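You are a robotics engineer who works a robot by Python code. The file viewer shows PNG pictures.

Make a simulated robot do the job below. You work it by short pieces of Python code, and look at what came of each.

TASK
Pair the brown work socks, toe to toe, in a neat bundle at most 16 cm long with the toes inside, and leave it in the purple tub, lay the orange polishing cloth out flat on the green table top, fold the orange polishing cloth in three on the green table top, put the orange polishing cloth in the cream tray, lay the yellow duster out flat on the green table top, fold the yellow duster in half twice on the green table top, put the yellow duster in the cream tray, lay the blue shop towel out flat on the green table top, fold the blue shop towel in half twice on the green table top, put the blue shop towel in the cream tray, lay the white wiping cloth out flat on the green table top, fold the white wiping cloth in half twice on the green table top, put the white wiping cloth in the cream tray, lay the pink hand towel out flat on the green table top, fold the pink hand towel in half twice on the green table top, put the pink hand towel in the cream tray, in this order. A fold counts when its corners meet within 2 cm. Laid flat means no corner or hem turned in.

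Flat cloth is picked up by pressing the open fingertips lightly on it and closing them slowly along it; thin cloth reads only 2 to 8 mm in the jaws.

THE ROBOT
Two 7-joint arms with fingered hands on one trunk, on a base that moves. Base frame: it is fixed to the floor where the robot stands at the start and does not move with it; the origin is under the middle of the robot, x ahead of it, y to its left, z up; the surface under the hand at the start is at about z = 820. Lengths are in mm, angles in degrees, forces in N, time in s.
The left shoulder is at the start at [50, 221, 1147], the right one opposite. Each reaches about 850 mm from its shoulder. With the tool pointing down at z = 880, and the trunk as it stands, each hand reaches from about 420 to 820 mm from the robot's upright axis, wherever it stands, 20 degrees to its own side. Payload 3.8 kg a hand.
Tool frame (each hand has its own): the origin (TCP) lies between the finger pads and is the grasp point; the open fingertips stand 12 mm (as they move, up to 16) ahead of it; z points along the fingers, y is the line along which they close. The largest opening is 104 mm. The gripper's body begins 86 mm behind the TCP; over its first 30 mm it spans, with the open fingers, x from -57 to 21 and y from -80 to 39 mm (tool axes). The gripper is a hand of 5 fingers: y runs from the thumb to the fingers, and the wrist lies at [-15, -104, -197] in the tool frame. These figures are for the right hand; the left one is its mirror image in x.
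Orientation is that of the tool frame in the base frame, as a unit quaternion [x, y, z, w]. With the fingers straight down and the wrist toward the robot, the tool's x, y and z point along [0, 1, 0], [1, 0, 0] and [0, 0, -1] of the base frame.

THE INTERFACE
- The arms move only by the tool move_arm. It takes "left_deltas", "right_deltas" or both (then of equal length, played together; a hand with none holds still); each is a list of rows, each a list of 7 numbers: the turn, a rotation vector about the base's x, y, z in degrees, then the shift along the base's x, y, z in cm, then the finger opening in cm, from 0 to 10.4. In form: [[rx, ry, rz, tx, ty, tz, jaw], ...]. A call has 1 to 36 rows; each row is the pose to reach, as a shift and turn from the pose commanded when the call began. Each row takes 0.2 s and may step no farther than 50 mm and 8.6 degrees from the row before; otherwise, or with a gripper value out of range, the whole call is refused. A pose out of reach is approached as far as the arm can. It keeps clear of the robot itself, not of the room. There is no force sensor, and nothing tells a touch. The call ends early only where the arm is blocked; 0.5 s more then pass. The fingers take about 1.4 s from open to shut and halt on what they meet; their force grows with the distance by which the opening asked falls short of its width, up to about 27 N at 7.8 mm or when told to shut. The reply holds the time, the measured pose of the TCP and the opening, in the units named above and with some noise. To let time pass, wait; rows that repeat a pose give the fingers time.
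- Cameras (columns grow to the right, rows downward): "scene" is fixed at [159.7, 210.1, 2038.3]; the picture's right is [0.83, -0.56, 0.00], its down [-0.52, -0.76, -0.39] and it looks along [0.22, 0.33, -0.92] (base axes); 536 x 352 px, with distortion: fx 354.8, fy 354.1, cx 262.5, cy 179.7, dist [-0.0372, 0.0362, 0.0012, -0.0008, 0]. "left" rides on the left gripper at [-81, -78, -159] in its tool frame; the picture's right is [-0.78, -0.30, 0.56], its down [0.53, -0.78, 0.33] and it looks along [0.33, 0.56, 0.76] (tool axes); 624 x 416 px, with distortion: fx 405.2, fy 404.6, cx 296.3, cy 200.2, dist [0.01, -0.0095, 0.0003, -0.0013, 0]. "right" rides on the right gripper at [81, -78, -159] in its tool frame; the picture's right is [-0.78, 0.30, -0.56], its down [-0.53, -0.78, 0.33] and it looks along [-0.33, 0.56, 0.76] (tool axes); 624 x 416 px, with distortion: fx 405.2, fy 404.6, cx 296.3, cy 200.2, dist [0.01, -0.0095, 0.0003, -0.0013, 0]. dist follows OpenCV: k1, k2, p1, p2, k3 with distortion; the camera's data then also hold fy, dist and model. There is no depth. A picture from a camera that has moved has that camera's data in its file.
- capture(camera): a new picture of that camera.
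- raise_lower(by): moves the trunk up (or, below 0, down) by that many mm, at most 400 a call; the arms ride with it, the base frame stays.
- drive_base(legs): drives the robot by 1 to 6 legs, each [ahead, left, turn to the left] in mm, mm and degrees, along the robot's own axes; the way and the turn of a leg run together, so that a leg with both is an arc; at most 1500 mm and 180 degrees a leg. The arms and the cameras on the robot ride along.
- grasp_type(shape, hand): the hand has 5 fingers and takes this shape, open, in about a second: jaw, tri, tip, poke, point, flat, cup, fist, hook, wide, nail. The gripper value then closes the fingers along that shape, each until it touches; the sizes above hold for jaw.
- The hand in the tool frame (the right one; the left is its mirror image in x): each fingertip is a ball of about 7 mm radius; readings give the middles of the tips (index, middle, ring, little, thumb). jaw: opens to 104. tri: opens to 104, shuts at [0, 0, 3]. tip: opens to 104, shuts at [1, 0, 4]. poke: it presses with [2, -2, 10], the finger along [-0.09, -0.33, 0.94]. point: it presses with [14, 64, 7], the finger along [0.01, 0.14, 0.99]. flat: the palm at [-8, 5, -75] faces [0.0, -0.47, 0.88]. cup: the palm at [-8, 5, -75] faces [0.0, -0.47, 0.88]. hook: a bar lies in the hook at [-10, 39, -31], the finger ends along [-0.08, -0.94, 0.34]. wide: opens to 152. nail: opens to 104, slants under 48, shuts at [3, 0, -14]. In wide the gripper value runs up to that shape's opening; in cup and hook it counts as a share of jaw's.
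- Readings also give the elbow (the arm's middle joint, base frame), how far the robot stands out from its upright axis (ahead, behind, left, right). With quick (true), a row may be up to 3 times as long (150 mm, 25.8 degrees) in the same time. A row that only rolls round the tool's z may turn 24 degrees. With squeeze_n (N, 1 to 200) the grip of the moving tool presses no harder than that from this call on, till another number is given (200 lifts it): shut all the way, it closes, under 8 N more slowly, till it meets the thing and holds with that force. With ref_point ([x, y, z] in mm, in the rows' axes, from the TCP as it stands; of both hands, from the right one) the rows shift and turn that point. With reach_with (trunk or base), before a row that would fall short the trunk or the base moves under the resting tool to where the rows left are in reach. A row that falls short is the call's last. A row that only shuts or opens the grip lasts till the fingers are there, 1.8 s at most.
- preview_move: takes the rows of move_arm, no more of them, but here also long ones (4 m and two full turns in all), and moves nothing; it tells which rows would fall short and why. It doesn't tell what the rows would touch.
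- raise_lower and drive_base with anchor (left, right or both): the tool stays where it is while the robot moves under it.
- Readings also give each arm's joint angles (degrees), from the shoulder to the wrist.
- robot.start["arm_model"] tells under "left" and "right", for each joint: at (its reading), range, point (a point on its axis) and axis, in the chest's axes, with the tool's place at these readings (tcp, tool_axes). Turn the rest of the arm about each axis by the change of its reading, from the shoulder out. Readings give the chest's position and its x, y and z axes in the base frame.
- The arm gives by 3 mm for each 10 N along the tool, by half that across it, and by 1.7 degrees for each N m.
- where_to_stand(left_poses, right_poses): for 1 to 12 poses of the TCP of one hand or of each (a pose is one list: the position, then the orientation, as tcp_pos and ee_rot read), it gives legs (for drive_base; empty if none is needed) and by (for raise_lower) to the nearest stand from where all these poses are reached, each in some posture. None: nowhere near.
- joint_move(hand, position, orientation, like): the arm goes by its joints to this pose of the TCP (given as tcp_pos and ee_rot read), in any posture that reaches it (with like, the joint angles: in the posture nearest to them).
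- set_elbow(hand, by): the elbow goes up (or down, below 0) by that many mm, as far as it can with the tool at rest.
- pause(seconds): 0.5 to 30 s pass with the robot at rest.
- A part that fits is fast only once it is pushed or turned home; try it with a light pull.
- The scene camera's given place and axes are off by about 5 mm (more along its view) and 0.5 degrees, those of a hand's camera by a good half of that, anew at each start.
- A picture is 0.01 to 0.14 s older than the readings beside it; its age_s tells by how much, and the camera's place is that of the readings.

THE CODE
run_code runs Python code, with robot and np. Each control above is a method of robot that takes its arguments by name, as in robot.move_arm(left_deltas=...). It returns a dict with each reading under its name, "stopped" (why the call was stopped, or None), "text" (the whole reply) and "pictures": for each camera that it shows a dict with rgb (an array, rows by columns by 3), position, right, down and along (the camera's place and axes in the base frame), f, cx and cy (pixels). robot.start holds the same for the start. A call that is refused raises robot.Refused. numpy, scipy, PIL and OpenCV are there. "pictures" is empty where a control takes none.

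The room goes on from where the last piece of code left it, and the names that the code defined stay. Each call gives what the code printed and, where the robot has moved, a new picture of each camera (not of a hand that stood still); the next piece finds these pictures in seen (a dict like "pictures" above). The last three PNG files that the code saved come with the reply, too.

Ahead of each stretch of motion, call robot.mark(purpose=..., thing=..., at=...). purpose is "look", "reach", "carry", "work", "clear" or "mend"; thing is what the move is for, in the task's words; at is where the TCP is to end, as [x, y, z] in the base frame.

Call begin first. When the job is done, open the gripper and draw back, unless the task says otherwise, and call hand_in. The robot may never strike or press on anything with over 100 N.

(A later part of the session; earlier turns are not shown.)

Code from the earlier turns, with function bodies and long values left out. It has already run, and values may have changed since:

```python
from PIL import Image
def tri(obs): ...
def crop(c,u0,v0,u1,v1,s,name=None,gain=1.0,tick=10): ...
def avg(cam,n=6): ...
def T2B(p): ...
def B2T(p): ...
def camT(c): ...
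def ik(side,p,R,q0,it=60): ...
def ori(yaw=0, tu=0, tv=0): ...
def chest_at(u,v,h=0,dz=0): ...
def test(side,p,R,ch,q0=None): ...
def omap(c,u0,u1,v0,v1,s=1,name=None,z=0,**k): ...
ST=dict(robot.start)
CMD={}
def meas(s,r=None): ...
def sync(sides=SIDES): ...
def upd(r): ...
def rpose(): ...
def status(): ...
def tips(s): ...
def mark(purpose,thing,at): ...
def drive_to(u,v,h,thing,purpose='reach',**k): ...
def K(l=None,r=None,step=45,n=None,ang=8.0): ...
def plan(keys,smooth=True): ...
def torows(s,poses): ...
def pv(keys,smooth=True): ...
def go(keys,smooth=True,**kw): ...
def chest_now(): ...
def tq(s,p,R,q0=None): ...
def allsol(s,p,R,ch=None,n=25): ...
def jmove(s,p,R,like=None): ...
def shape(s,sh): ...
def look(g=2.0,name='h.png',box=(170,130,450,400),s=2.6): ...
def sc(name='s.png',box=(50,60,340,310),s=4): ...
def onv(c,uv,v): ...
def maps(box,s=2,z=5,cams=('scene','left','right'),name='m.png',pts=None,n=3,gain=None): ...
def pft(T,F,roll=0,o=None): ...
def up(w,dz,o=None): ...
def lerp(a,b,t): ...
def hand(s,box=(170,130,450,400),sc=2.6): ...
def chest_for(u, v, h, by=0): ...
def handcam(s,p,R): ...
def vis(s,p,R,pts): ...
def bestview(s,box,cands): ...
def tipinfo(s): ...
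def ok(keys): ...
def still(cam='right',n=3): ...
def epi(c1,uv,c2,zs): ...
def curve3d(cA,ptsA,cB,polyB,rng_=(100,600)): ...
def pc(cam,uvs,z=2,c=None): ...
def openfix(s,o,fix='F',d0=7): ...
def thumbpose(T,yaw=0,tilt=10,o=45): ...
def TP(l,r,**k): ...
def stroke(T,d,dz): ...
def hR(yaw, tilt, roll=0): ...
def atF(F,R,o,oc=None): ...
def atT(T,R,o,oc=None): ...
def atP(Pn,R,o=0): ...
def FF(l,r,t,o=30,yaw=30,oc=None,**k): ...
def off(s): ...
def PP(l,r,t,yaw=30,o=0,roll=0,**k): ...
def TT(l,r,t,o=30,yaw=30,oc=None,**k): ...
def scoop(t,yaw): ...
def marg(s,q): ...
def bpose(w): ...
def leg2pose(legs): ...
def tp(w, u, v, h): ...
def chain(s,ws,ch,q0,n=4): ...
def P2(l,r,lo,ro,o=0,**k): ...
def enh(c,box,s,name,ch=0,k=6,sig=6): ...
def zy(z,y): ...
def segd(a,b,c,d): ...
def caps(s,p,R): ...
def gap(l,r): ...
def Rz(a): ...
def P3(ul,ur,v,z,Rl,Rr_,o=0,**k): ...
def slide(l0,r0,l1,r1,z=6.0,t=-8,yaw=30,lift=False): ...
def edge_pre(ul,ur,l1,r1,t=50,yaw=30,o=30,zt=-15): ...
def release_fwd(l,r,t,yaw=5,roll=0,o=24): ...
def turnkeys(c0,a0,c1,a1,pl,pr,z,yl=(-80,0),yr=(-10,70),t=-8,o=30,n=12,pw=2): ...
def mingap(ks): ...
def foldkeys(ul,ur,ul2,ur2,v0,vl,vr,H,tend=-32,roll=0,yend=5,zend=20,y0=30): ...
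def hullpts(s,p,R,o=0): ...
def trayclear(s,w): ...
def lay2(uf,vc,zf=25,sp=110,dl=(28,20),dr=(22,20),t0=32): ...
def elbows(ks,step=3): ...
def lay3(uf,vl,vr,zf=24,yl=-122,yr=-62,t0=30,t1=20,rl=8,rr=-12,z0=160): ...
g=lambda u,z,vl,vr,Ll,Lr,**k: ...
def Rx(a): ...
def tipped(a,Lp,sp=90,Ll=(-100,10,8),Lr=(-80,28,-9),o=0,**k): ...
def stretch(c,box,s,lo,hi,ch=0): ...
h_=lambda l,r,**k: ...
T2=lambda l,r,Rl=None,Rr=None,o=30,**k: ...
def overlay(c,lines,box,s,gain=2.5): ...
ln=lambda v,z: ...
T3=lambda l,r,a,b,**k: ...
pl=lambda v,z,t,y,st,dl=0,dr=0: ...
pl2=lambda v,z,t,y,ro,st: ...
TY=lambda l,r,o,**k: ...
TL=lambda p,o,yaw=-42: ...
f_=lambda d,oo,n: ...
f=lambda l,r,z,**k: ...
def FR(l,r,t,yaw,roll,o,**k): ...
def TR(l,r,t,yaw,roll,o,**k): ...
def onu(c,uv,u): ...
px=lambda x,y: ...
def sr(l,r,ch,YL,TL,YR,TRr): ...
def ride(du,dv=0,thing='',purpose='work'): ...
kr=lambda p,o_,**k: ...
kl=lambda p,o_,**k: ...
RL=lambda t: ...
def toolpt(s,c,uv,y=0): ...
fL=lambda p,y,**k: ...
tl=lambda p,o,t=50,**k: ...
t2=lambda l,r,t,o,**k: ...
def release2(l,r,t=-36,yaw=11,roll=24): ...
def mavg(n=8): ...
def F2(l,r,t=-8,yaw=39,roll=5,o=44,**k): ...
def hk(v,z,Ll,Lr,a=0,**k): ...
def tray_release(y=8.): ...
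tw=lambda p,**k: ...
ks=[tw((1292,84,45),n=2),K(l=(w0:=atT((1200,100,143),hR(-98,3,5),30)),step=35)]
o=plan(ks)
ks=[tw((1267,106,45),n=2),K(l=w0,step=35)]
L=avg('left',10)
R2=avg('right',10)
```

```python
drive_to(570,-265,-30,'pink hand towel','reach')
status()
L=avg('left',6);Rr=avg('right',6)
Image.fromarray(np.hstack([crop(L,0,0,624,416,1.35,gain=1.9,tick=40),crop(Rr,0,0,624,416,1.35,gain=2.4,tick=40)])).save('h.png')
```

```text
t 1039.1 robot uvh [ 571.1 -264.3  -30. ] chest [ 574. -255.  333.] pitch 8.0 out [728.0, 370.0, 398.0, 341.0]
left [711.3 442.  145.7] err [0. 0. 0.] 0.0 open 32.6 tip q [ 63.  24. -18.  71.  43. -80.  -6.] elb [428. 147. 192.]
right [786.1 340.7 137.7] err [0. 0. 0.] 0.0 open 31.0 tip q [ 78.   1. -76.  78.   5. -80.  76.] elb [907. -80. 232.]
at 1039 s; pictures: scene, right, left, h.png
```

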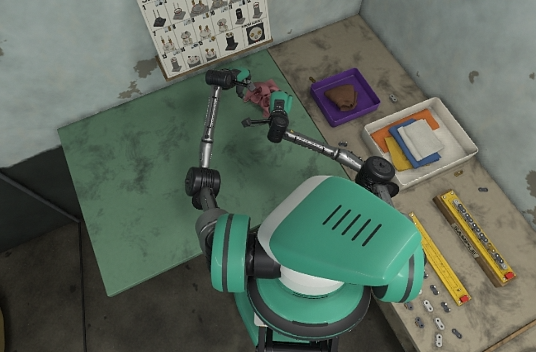

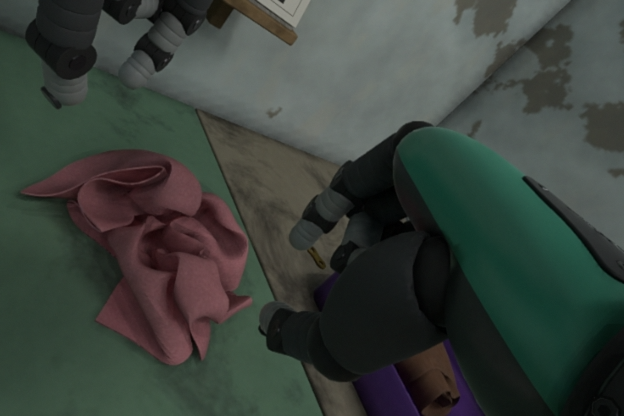

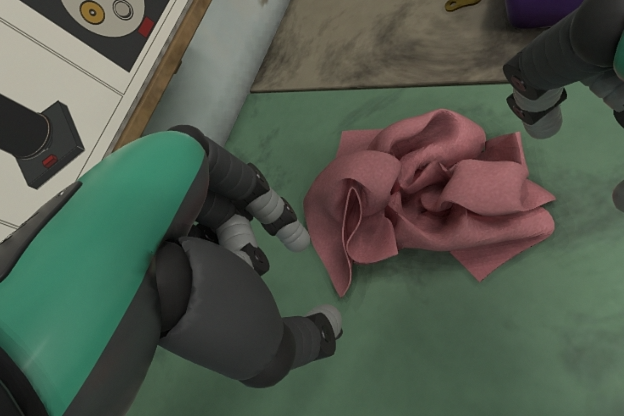

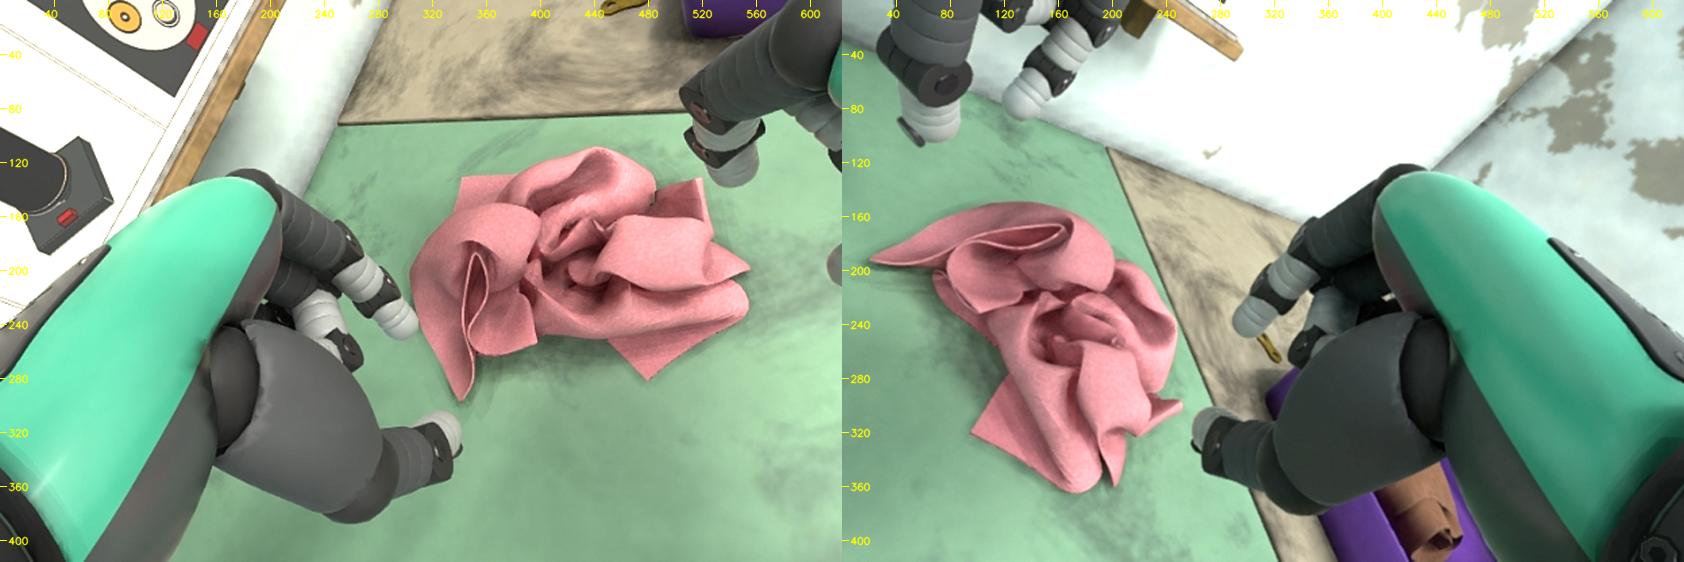

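```python
L=avg('left',14);Rr=avg('right',14)
def gam(c,box,s,g_=2.4,gm=0.75):
    im=c['rgb'].astype(float)*g_/255; d=dict(rgb=(np.clip(im,0,1)**gm*255).astype(np.uint8)); return crop(d,*box,s,tick=20)
Image.fromarray(gam(L,(295,100,565,305),5.2,1.7)).save('a.png')
Image.fromarray(gam(Rr,(15,140,265,375),5,2.2)).save('b.png')
print(camT(L)['position'].round(),camT(Rr)['position'].round())
```

```text
[689. 334. 306.] [643. 263. 244.]
at 1039 s; pictures: a.png, b.png
```

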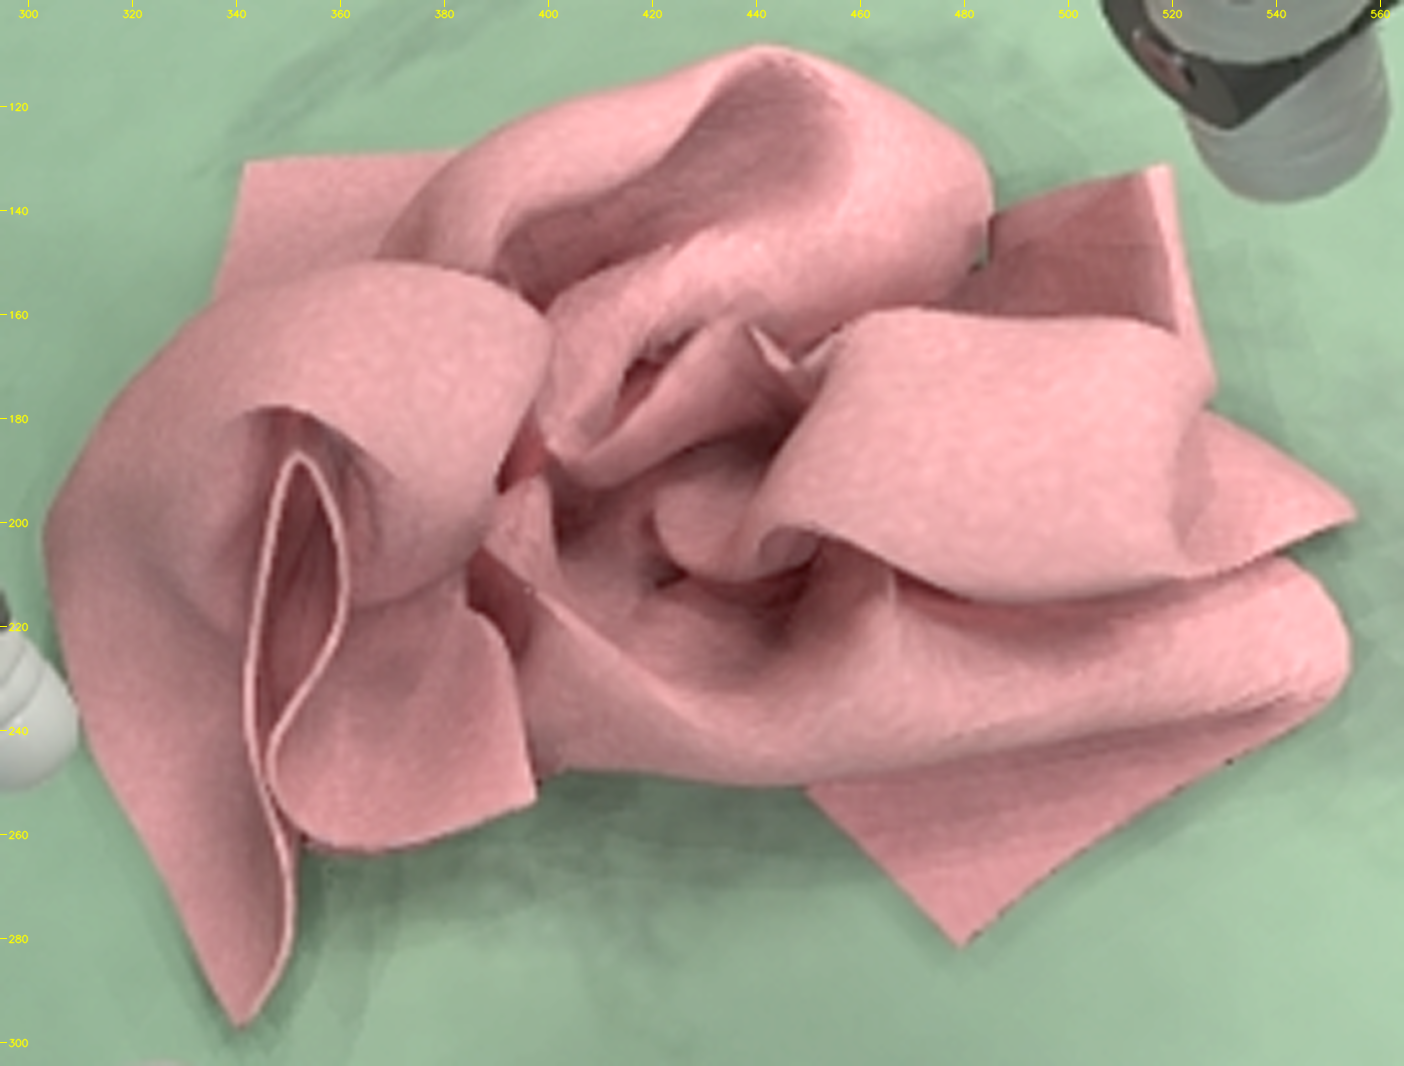

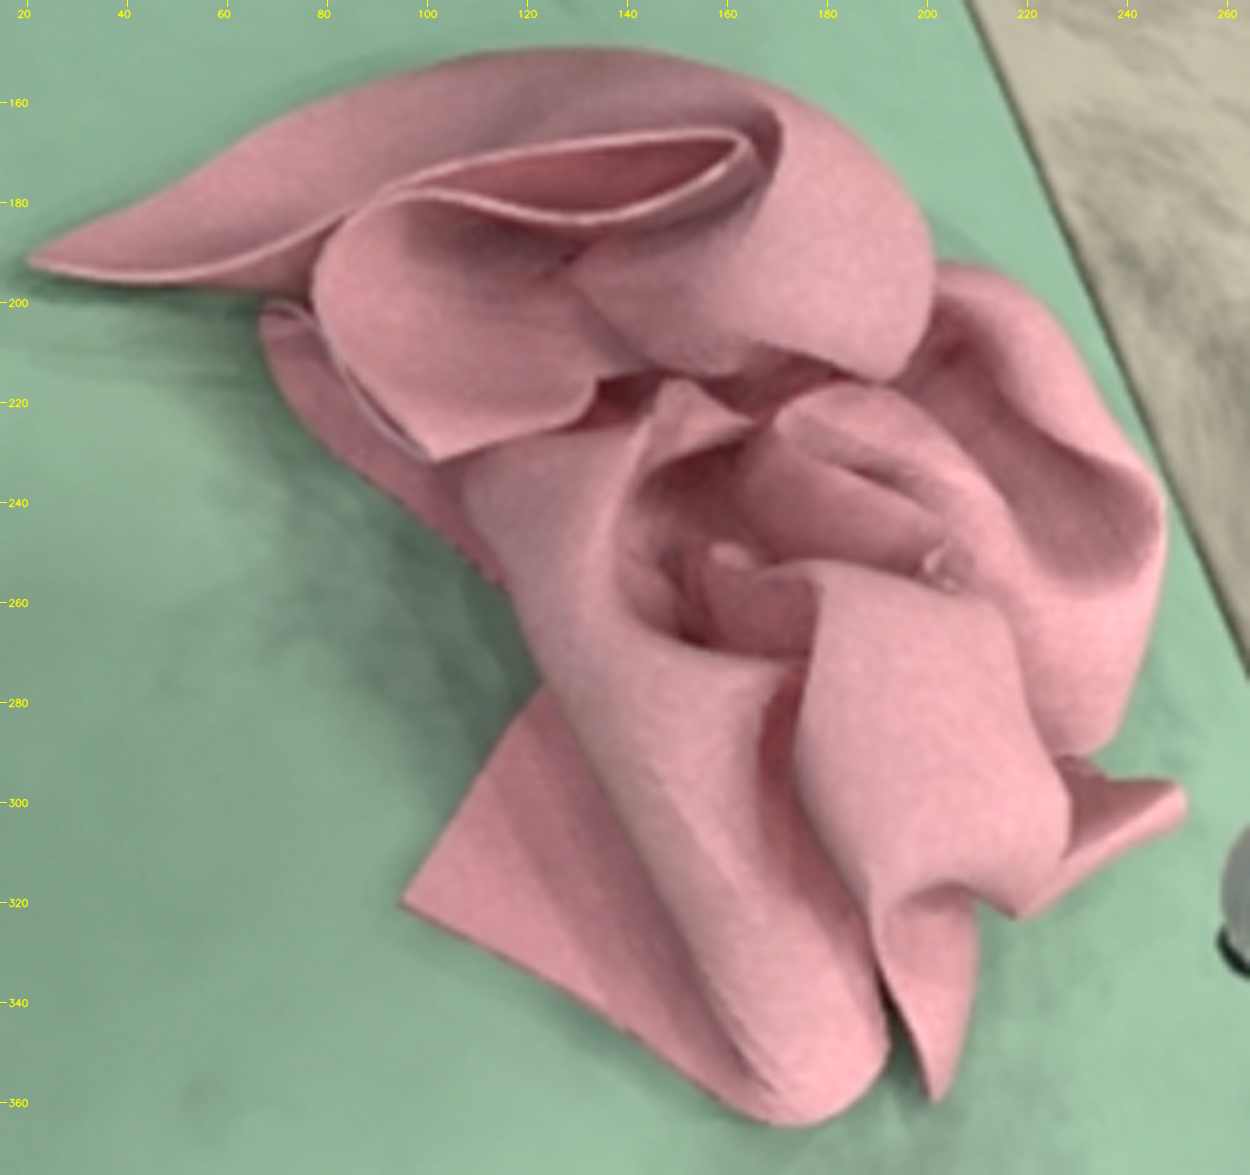

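```python
Lt,Rt_=camT(L),camT(Rr); Pc={}
for n,a,b in [('G',(397.3,253),(101,231.3)),('E',(479.5,281.3),(95,320)),('tip',(340.5,296.5),(20.5,192)),('loop',(352,187),(163,167)),('Ehem',(384.5,215.5),(134,215.5)),('Ehem2',(391,224),(130,223)),('Fhem',(365,263),(83,212)),('Fhem2',(347,249),(84,186)),('n1',(555.5,198.5),(201.5,360)),('n2',(517,132),(250,298)),('apex',(439,162),(203,249))]:
    p,e=tri([(Lt,[a]),(Rt_,[b])]); Pc[n]=p; print(n,p.round(1),e)
print(pc('left',[(341.5,130.5)],2,L))
Image.fromarray(np.hstack([omap(L,690,910,340,600,3.8,z=25,gain=2.2),omap(Rr,690,910,340,600,3.8,z=25,gain=2.8)])).save('m.png')
```

```text
G [758.3 446.3  32. ] [0.2, 0.2]
E [756.7 393.4   9.5] [0.4, 0.4]
tip [718.4 488.4  14.1] [0.3, 0.3]
loop [786.1 472.9  77.5] [0.1, 0.1]
Ehem [784.6 464.3  32.8] [0.0, 0.0]
Ehem2 [779.4 456.8  32.9] [0.8, 0.8]
Fhem [749.4 469.6  25.4] [3.3, 3.3]
Fhem2 [752.6 486.8  31.6] [0.3, 0.3]
n1 [824.6 358.9   9.6] [0.4, 0.4]
n2 [852.3 384.4  47.4] [0.1, 0.1]
apex [829.2 431.5  41.9] [0.2, 0.2]
[[878.4 551.8]]
at 1039 s; pictures: m.png
```

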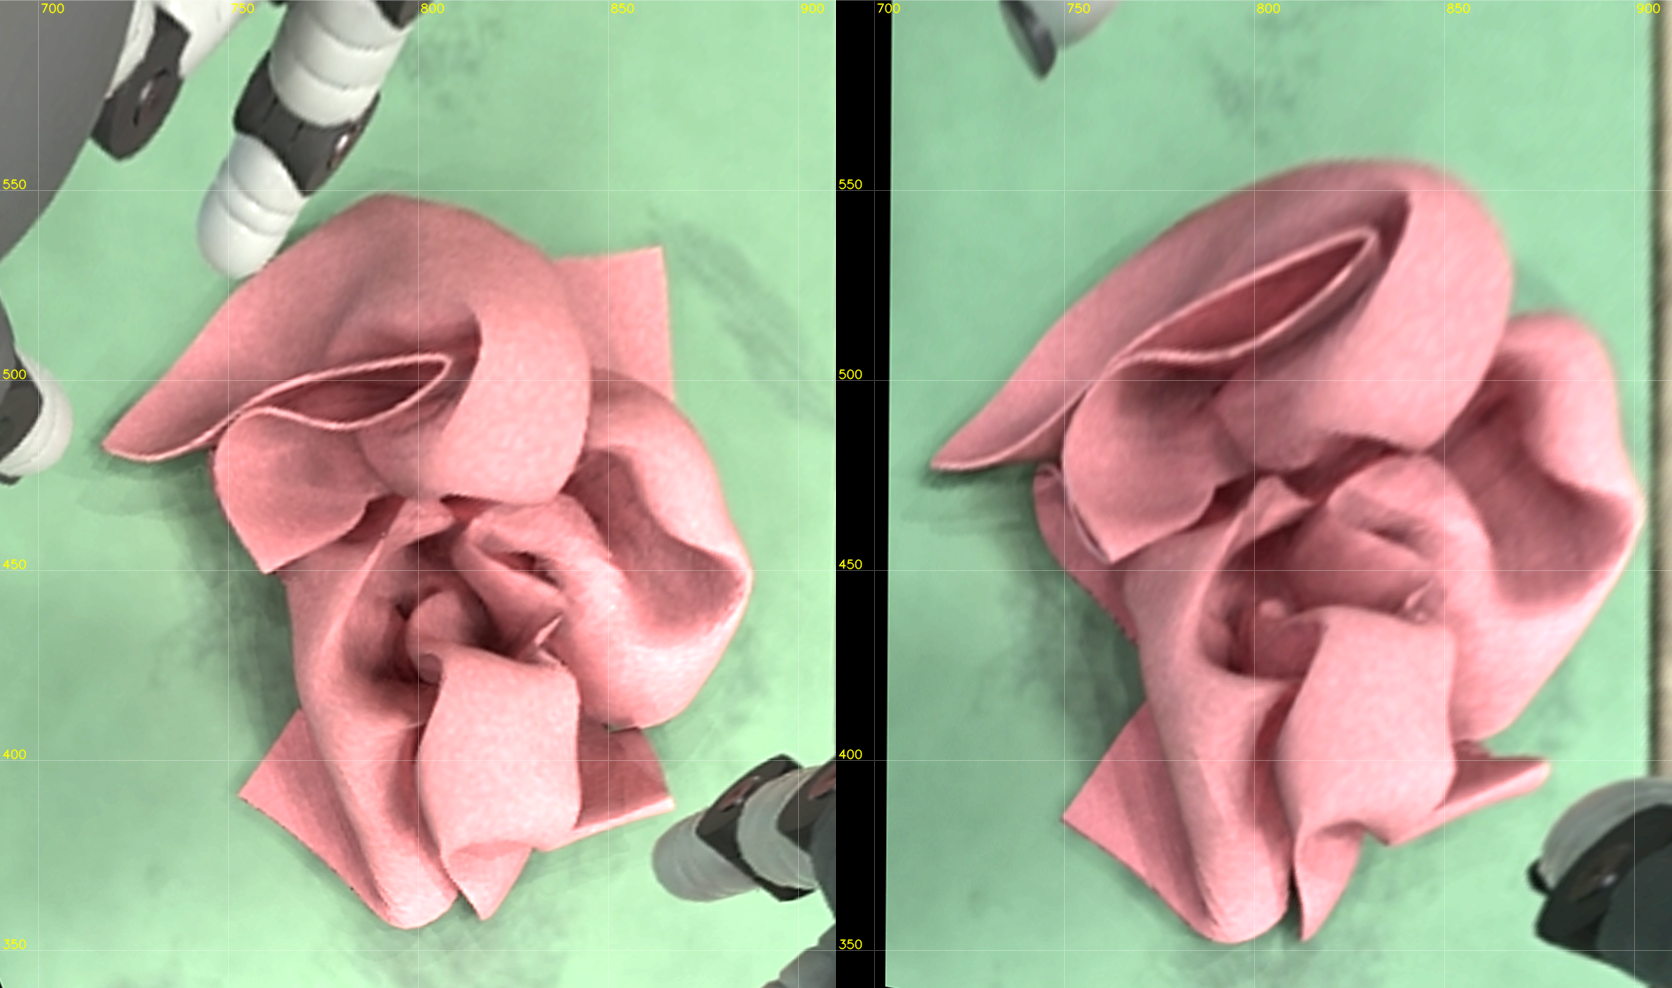

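```python
L=avg('left',24);Rr=avg('right',24)
Image.fromarray(np.hstack([gam(Rr,(55,175,145,265),9,3.0,.7),gam(L,(335,195,425,285),9,2.0,.7)])).save('a.png')
```

```text
at 1039 s; pictures: a.png
```

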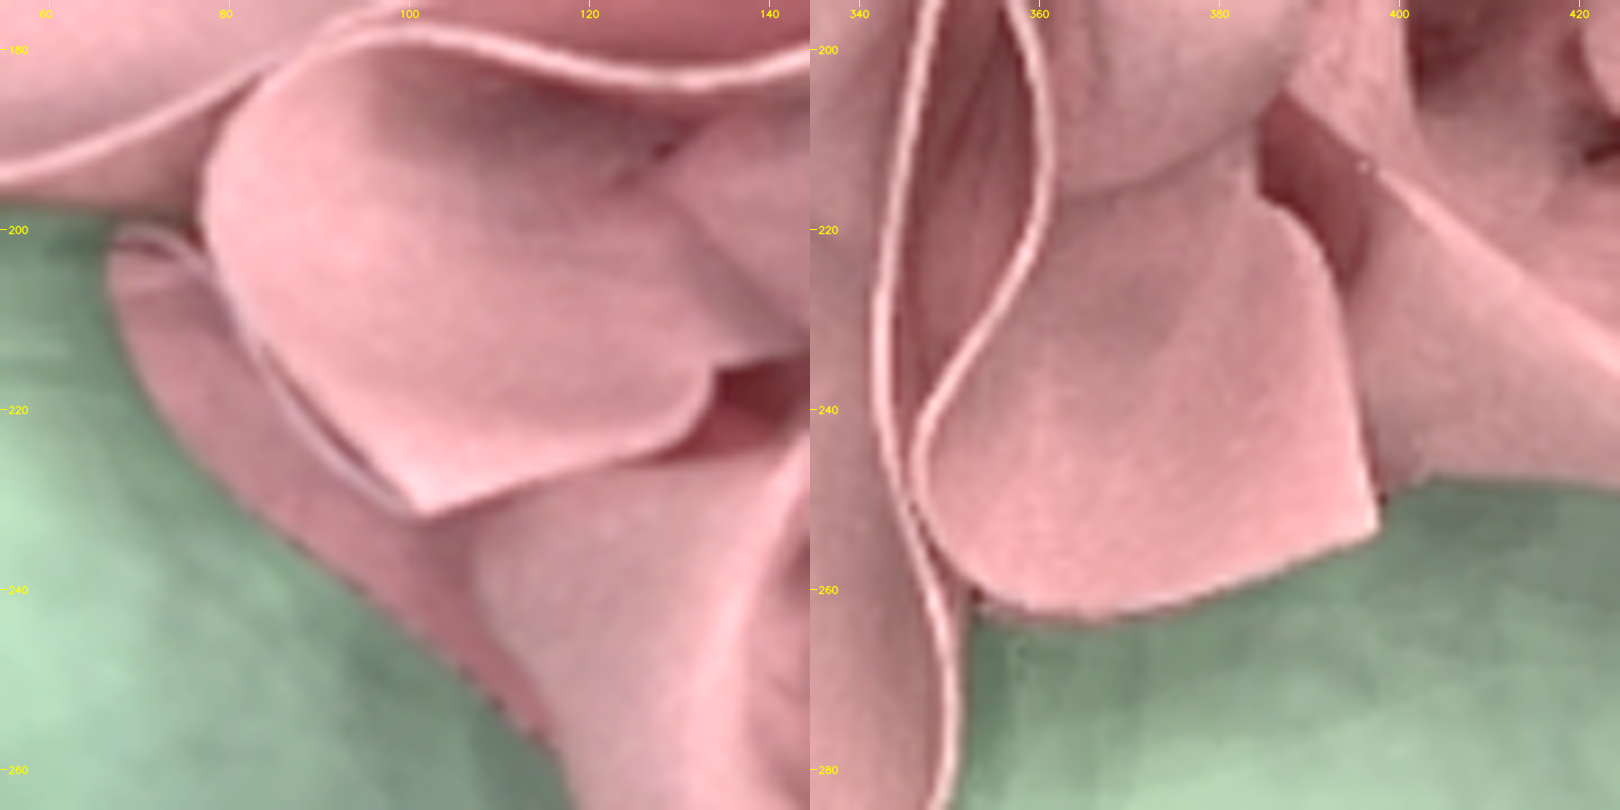

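```python
for by in (0,-40,-70):
    ch=chest_for(571,-264,-30,by)
    out=[]
    for s,w in [('left',atT((725,455,14),hR(-65,42),34)),('left',atP((765,464,20),hR(-65,42))),('left',atP((765,464,20),hR(-50,42))),('right',atT((773,393,8),hR(0,35),20))]:
        q=test(s,w[0],w[1],ch,ST[s+'_joint angles']); out.append((float(q[1]),float(q[0][3]),q[3].tolist()))
    print(by,out)
```

```text
0 [(0.0, 63.0, [411.0, 85.0, 108.0]), (0.0, 58.0, [428.0, 90.0, 113.0]), (0.0, 72.0, [386.0, 83.0, 107.0]), (0.0, 56.0, [894.0, -100.0, 181.0])]
-40 [(0.0, 73.0, [398.0, 94.0, 66.0]), (0.0, 69.0, [413.0, 98.0, 69.0]), (0.0, 81.0, [386.0, 86.0, 60.0]), (0.0, 66.0, [920.0, -94.0, 150.0])]
-70 [(0.0, 79.0, [392.0, 103.0, 37.0]), (0.0, 75.0, [406.0, 107.0, 39.0]), (0.0, 86.0, [387.0, 92.0, 28.0]), (0.0, 72.0, [935.0, -88.0, 128.0])]
at 1039 s; pictures: none, as the robot has not moved
```

```python
mark('reach','pink hand towel',(735,462,35))
ks=[K(l=atT((705,440,75),hR(-58,24),34),r=atT((790,320,90),hR(-5,28),30),step=28),K(l=atT((722,452,18),hR(-64,37),36),r=atT((795,315,60),hR(5,32),30),step=20)]
print(mingap(ks),elbows(ks)); assert ok(ks); go(ks)
status()
L=avg('left',12);Rr=avg('right',12)
Image.fromarray(np.hstack([gam(L,(250,130,520,400),3,1.9,.7),gam(Rr,(60,60,330,330),3,2.6,.7)])).save('a.png')
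```

```text
((40, 'cam', 'cam'), 1) {'left': [191, 151, 122, 119], 'right': [222, 203, 182, 175]}
t 1041.8 robot uvh [ 571.1 -264.3  -30. ] chest [ 575. -255.  334.] pitch 8.0 out [741.0, 371.0, 406.0, 368.0]
left [736.1 460.5  33.8] err [-2.3  0.5 -1.6] 0.2 open 36.5 tip q [ 41.  20.  -6.  65.  77. -44. -60.] elb [407.  89. 112.]
right [793.1 331.4  75.3] err [-0.4 -0.6  1.2] 0.1 open 31.0 tip q [ 71.  21. -80.  86.  12. -34.  58.] elb [ 979. -149.  208.]
at 1042 s; pictures: scene, right, left, a.png
```

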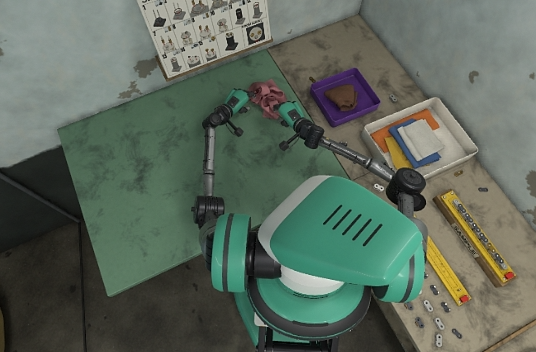

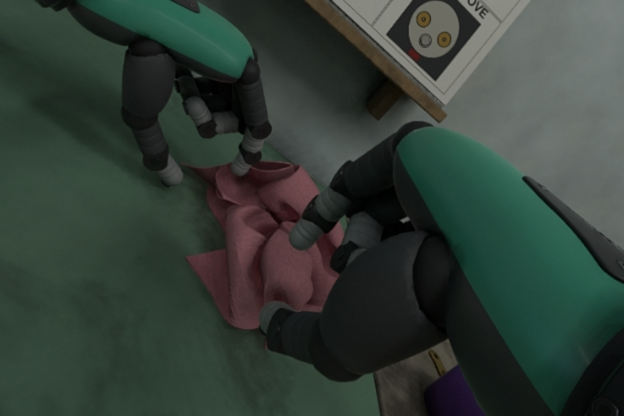

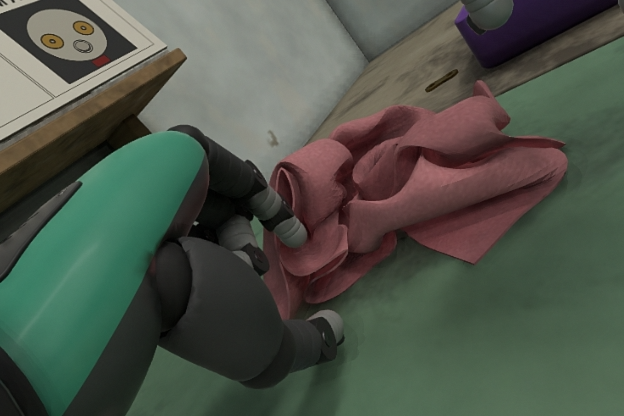

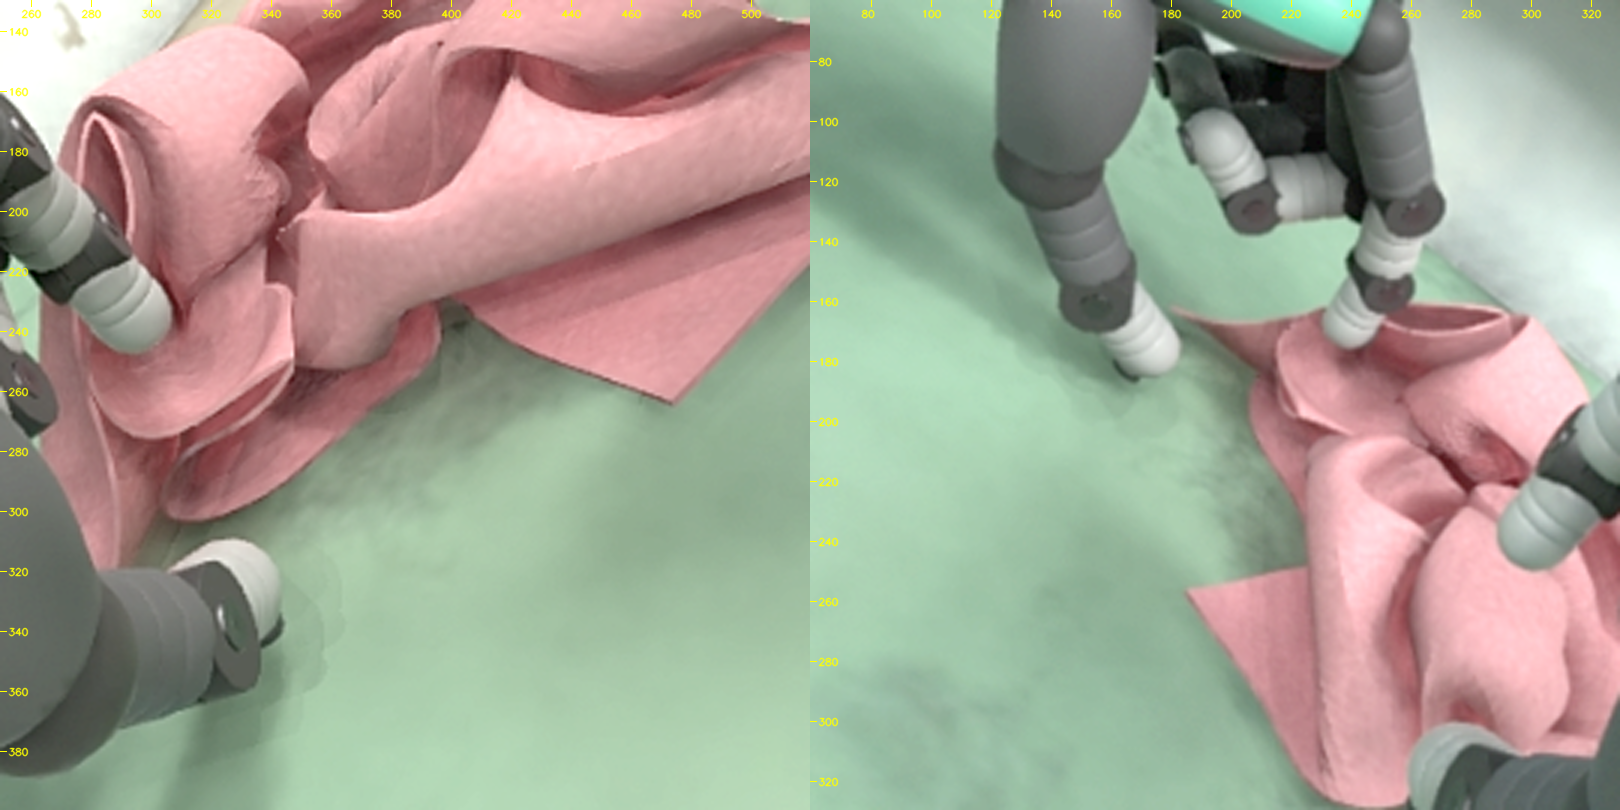

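```python
status()
```

```text
t 1041.8 robot uvh [ 571.1 -264.3  -30. ] chest [ 575. -255.  334.] pitch 8.0 out [741.0, 371.0, 406.0, 368.0]
left [736.1 460.5  33.8] err [-2.3  0.5 -1.6] 0.2 open 36.5 tip q [ 41.  20.  -6.  65.  77. -44. -60.] elb [407.  89. 112.]
right [793.1 331.4  75.3] err [-0.4 -0.6  1.2] 0.1 open 31.0 tip q [ 71.  21. -80.  86.  12. -34.  58.] elb [ 979. -149.  208.]
<lambda> (l, r, a, b, **k)
at 1042 s; pictures: none, as the robot has not moved
```

```python
import inspect
cl=avg('left'); cr=avg('right'); cs=avg('scene')
from PIL import Image
Image.fromarray(np.clip(cl['rgb'],0,255).astype(np.uint8)).resize((1248,832),Image.BICUBIC).save('l.png')
Image.fromarray(np.clip(cr['rgb'],0,255).astype(np.uint8)).resize((1248,832),Image.BICUBIC).save('r.png')
Image.fromarray(np.clip(cs['rgb'],0,255).astype(np.uint8)).resize((1072,704),Image.BICUBIC).save('s.png')
print(CMD)
```

```text
{'left': [array([738.37658854, 459.98739592,  35.36141856]), array([[-0.43837115,  0.71780884,  0.54090776],
       [ 0.89879405,  0.35009876,  0.26381834],
       [ 0.        ,  0.60181502, -0.79863551]]), np.float64(36.0)], 'right': [array([793.50786821, 332.05514437,  74.11756329]), array([[-0.9961947 , -0.07391226, -0.04618551],
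       [-0.08715574,  0.84482102,  0.52790276],
       [-0.        ,  0.52991926, -0.8480481 ]]), np.float64(30.0)]}
at 1042 s; pictures: l.png, r.png, s.png
```

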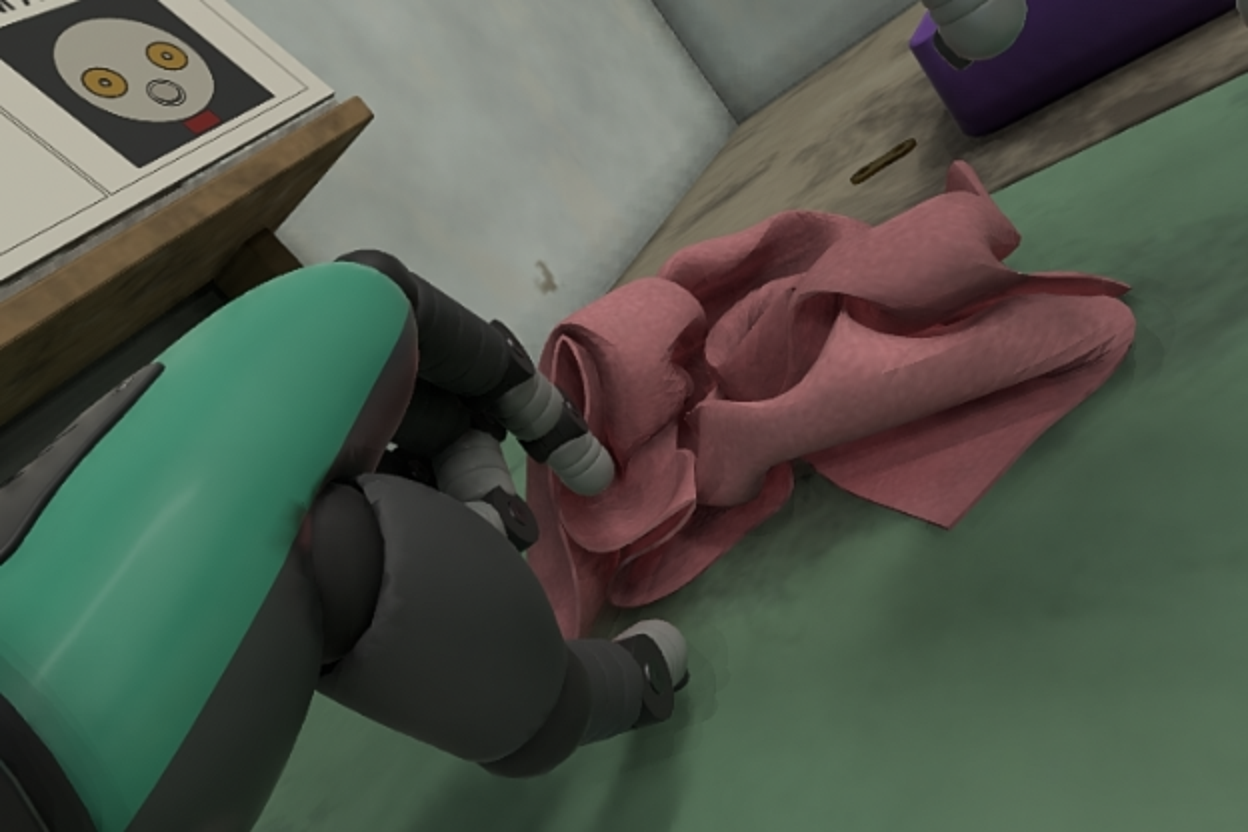

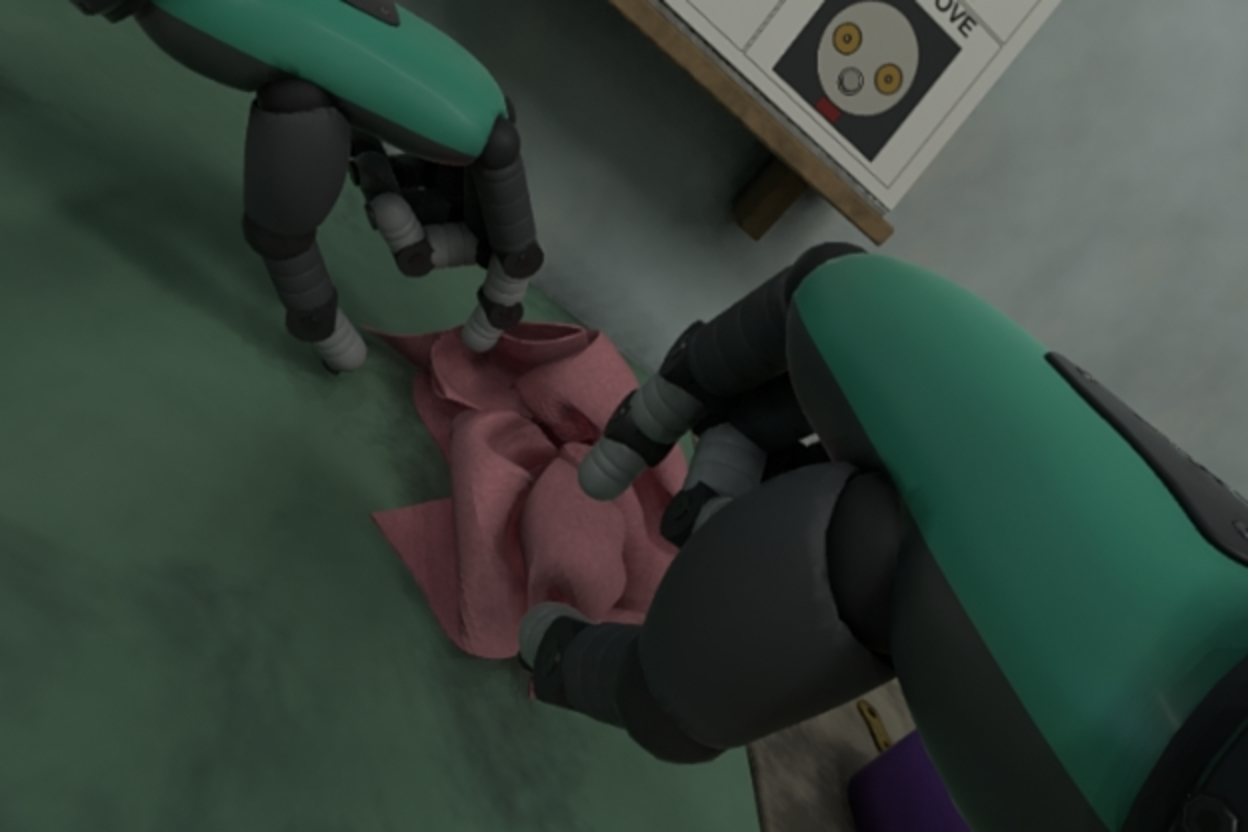

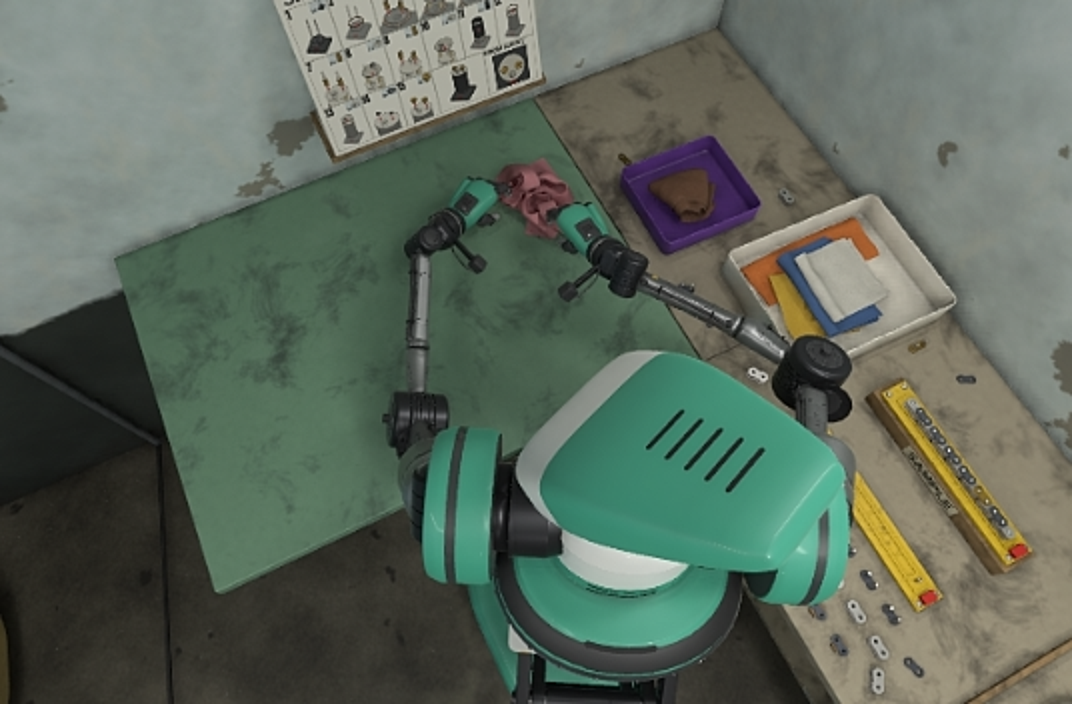

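```python
cl=avg('left',12); cr=avg('right',12); cs=avg('scene',12)
Image.fromarray(gam(cl,(250,70,580,330),4,1.9,0.8)).save('l.png')
Image.fromarray(gam(cr,(170,140,360,360),5,2.2,0.8)).save('r.png')
omap(cs,680,930,330,600,4,name='s.png',z=20,gain=1.4)
tipinfo('left');tipinfo('right')
```

```text
left open 36.5 err [-2.3  0.5 -1.6] tool [[0.0, 25.2, 3.7], [1.0, -26.3, 3.2]] F,T [[756.2, 470.2, 46.0], [718.5, 453.1, 15.4]]
right open 31.0 err [-0.4 -0.6  1.2] tool [[0.1, 21.9, 3.6], [-0.3, -22.4, 3.3]] F,T [[791.2, 351.8, 83.9], [794.9, 314.3, 60.6]]
at 1042 s; pictures: l.png, r.png, s.png
```

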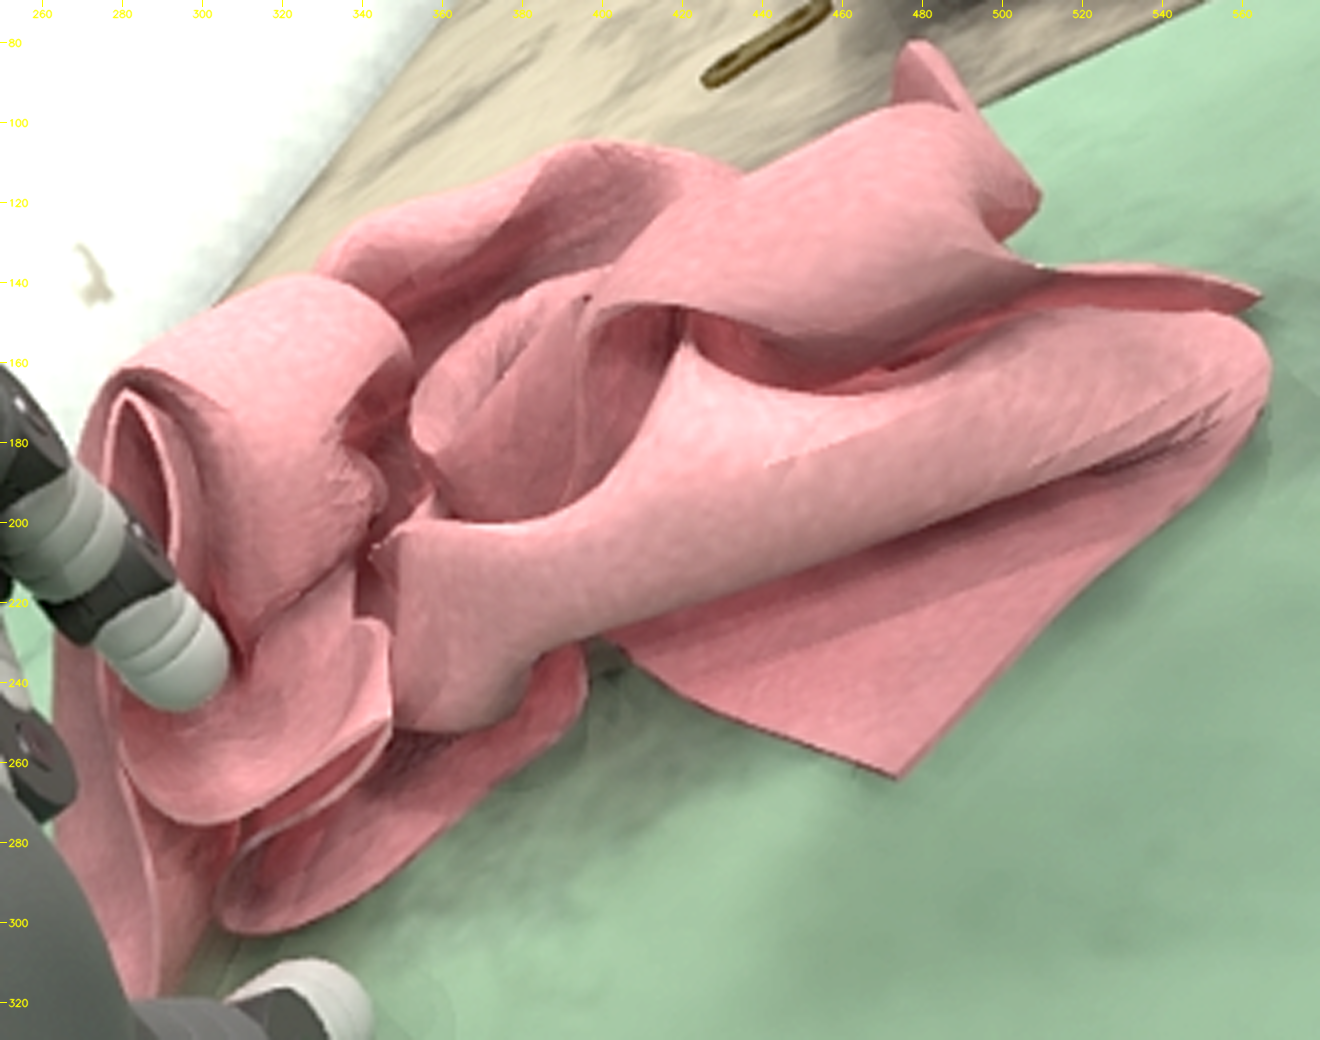

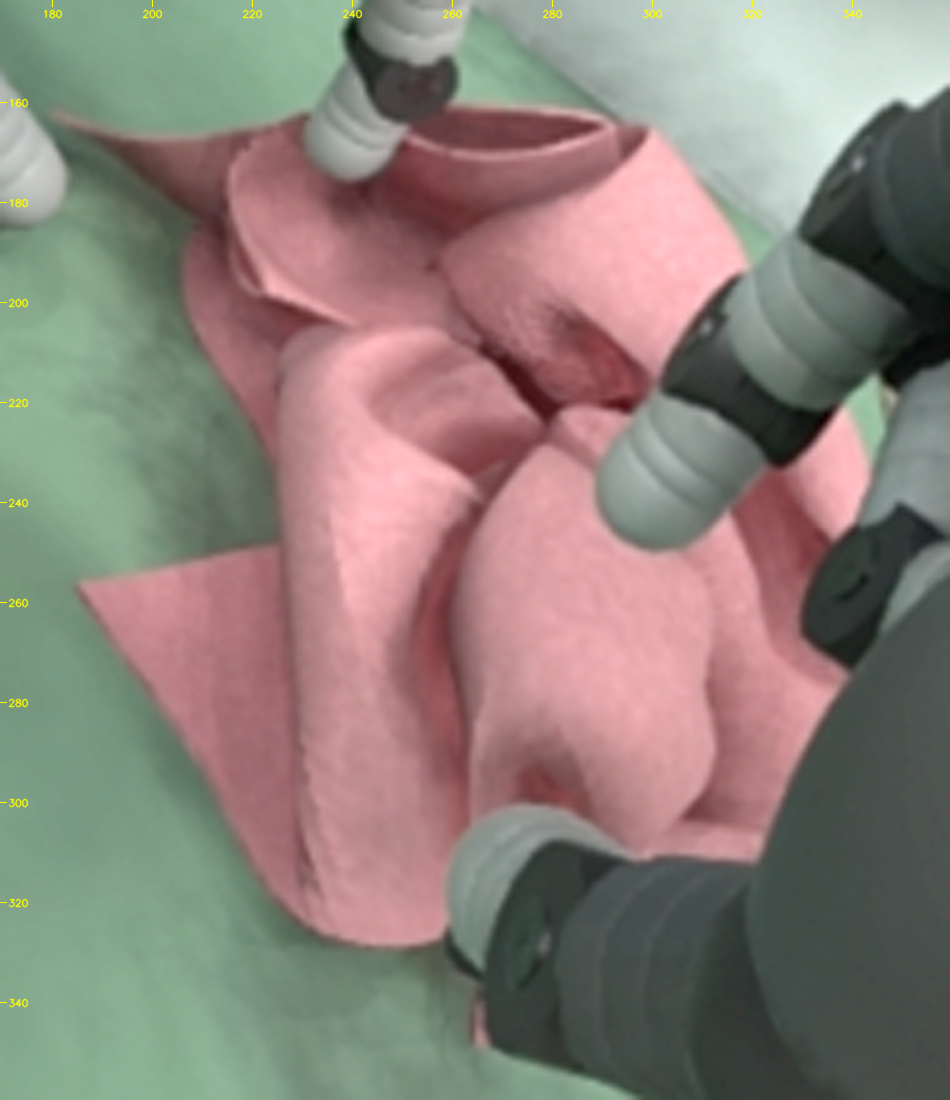

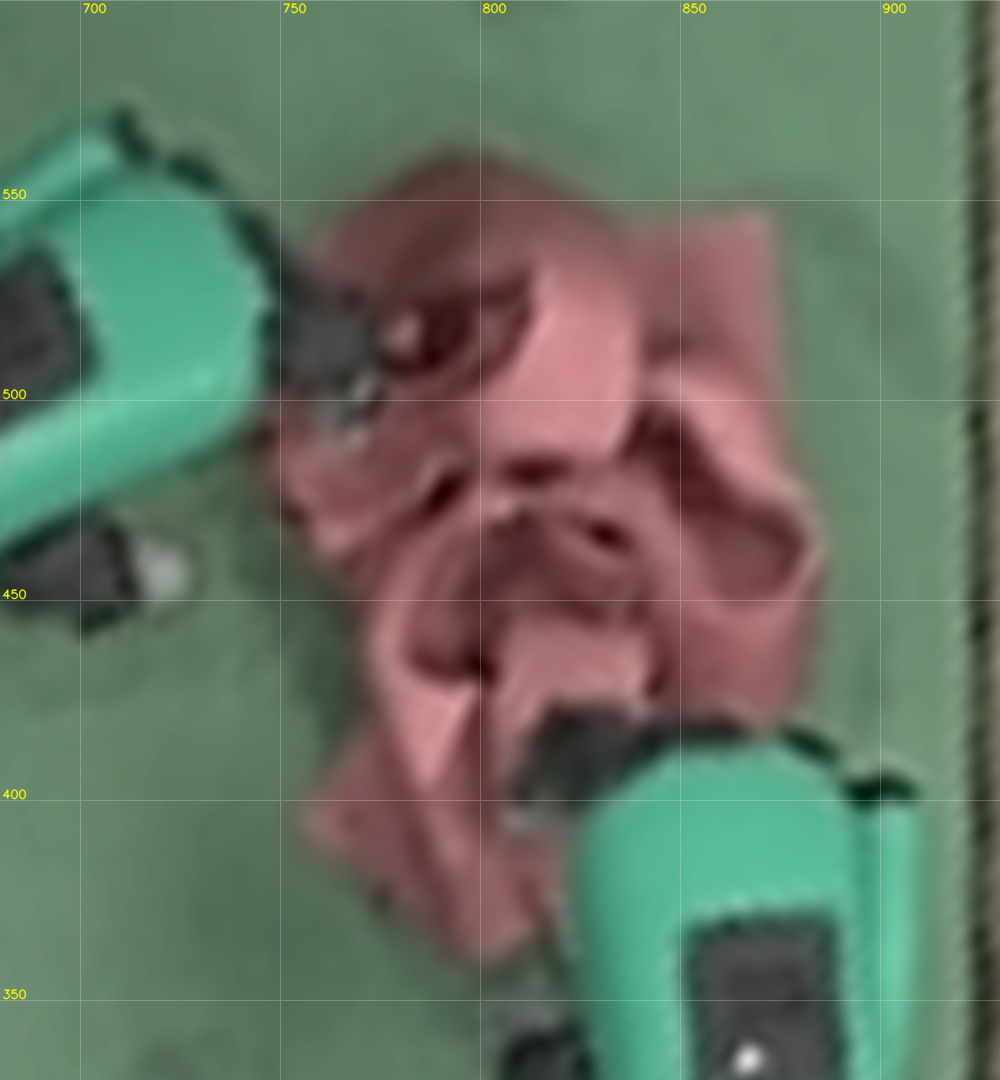

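```python
def epi(cA,ptsA,cB,polyB):
    A=camT(cA);B=camT(cB); polyB=np.array(polyB,float)
    d=np.vstack([np.linspace(polyB[i],polyB[i+1],20) for i in range(len(polyB)-1)])
    for a in ptsA:
        r=[tri([(A,a),(B,b)]) for b in d]; i=int(np.argmin([sum(x[1]) for x in r]))
        print(a,d[i].round(1),r[i][0].round(1),r[i][1])
epi(cr,[(181,162),(190,165),(200,167.5),(215,166),(230,162),(260,160.5),(291,165)],cl,[(287,340),(288,318),(289,300),(286,282),(280,262),(275,240),(275,190),(281,167)])
print(pc('right',[(181,162),(195,171),(213,183),(185,256),(226,249),(222,316)],z=3,c=cr))
print(pc('left',[(474,263),(405,232),(278,316),(270,290),(262,270),(550,195)],z=3,c=cl))
```

```text
(181, 162) [287.9 320.3] [720.9 473.3  21.1] [0.0, 0.0]
(190, 165) [288.5 309.5] [727.7 477.2  21.5] [0.1, 0.1]
(200, 167.5) [288.5 297.2] [735.2 481.   22.9] [0.1, 0.1]
(215, 166) [283.8 274.6] [744.  482.9  31. ] [0.0, 0.0]
(230, 162) [277.4 250.4] [751.4 482.6  41.8] [0.1, 0.1]
(260, 160.5) [275.  205.8] [769.1 480.5  58.9] [0.1, 0.1]
(291, 165) [281. 167.] [790.4 479.1  71.3] [0.8, 0.8]
[[720.3 509.9]
 [734.5 511.2]
 [753.6 512.2]
 [759.4 399. ]
 [785.  433. ]
 [796.  368.1]]
[[755.8 393.9]
 [791.7 438.8]
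 [743.6 516.1]
 [769.7 544.2]
 [796.6 575.5]
 [788.1 365.2]]
at 1042 s; pictures: none, as the robot has not moved
```

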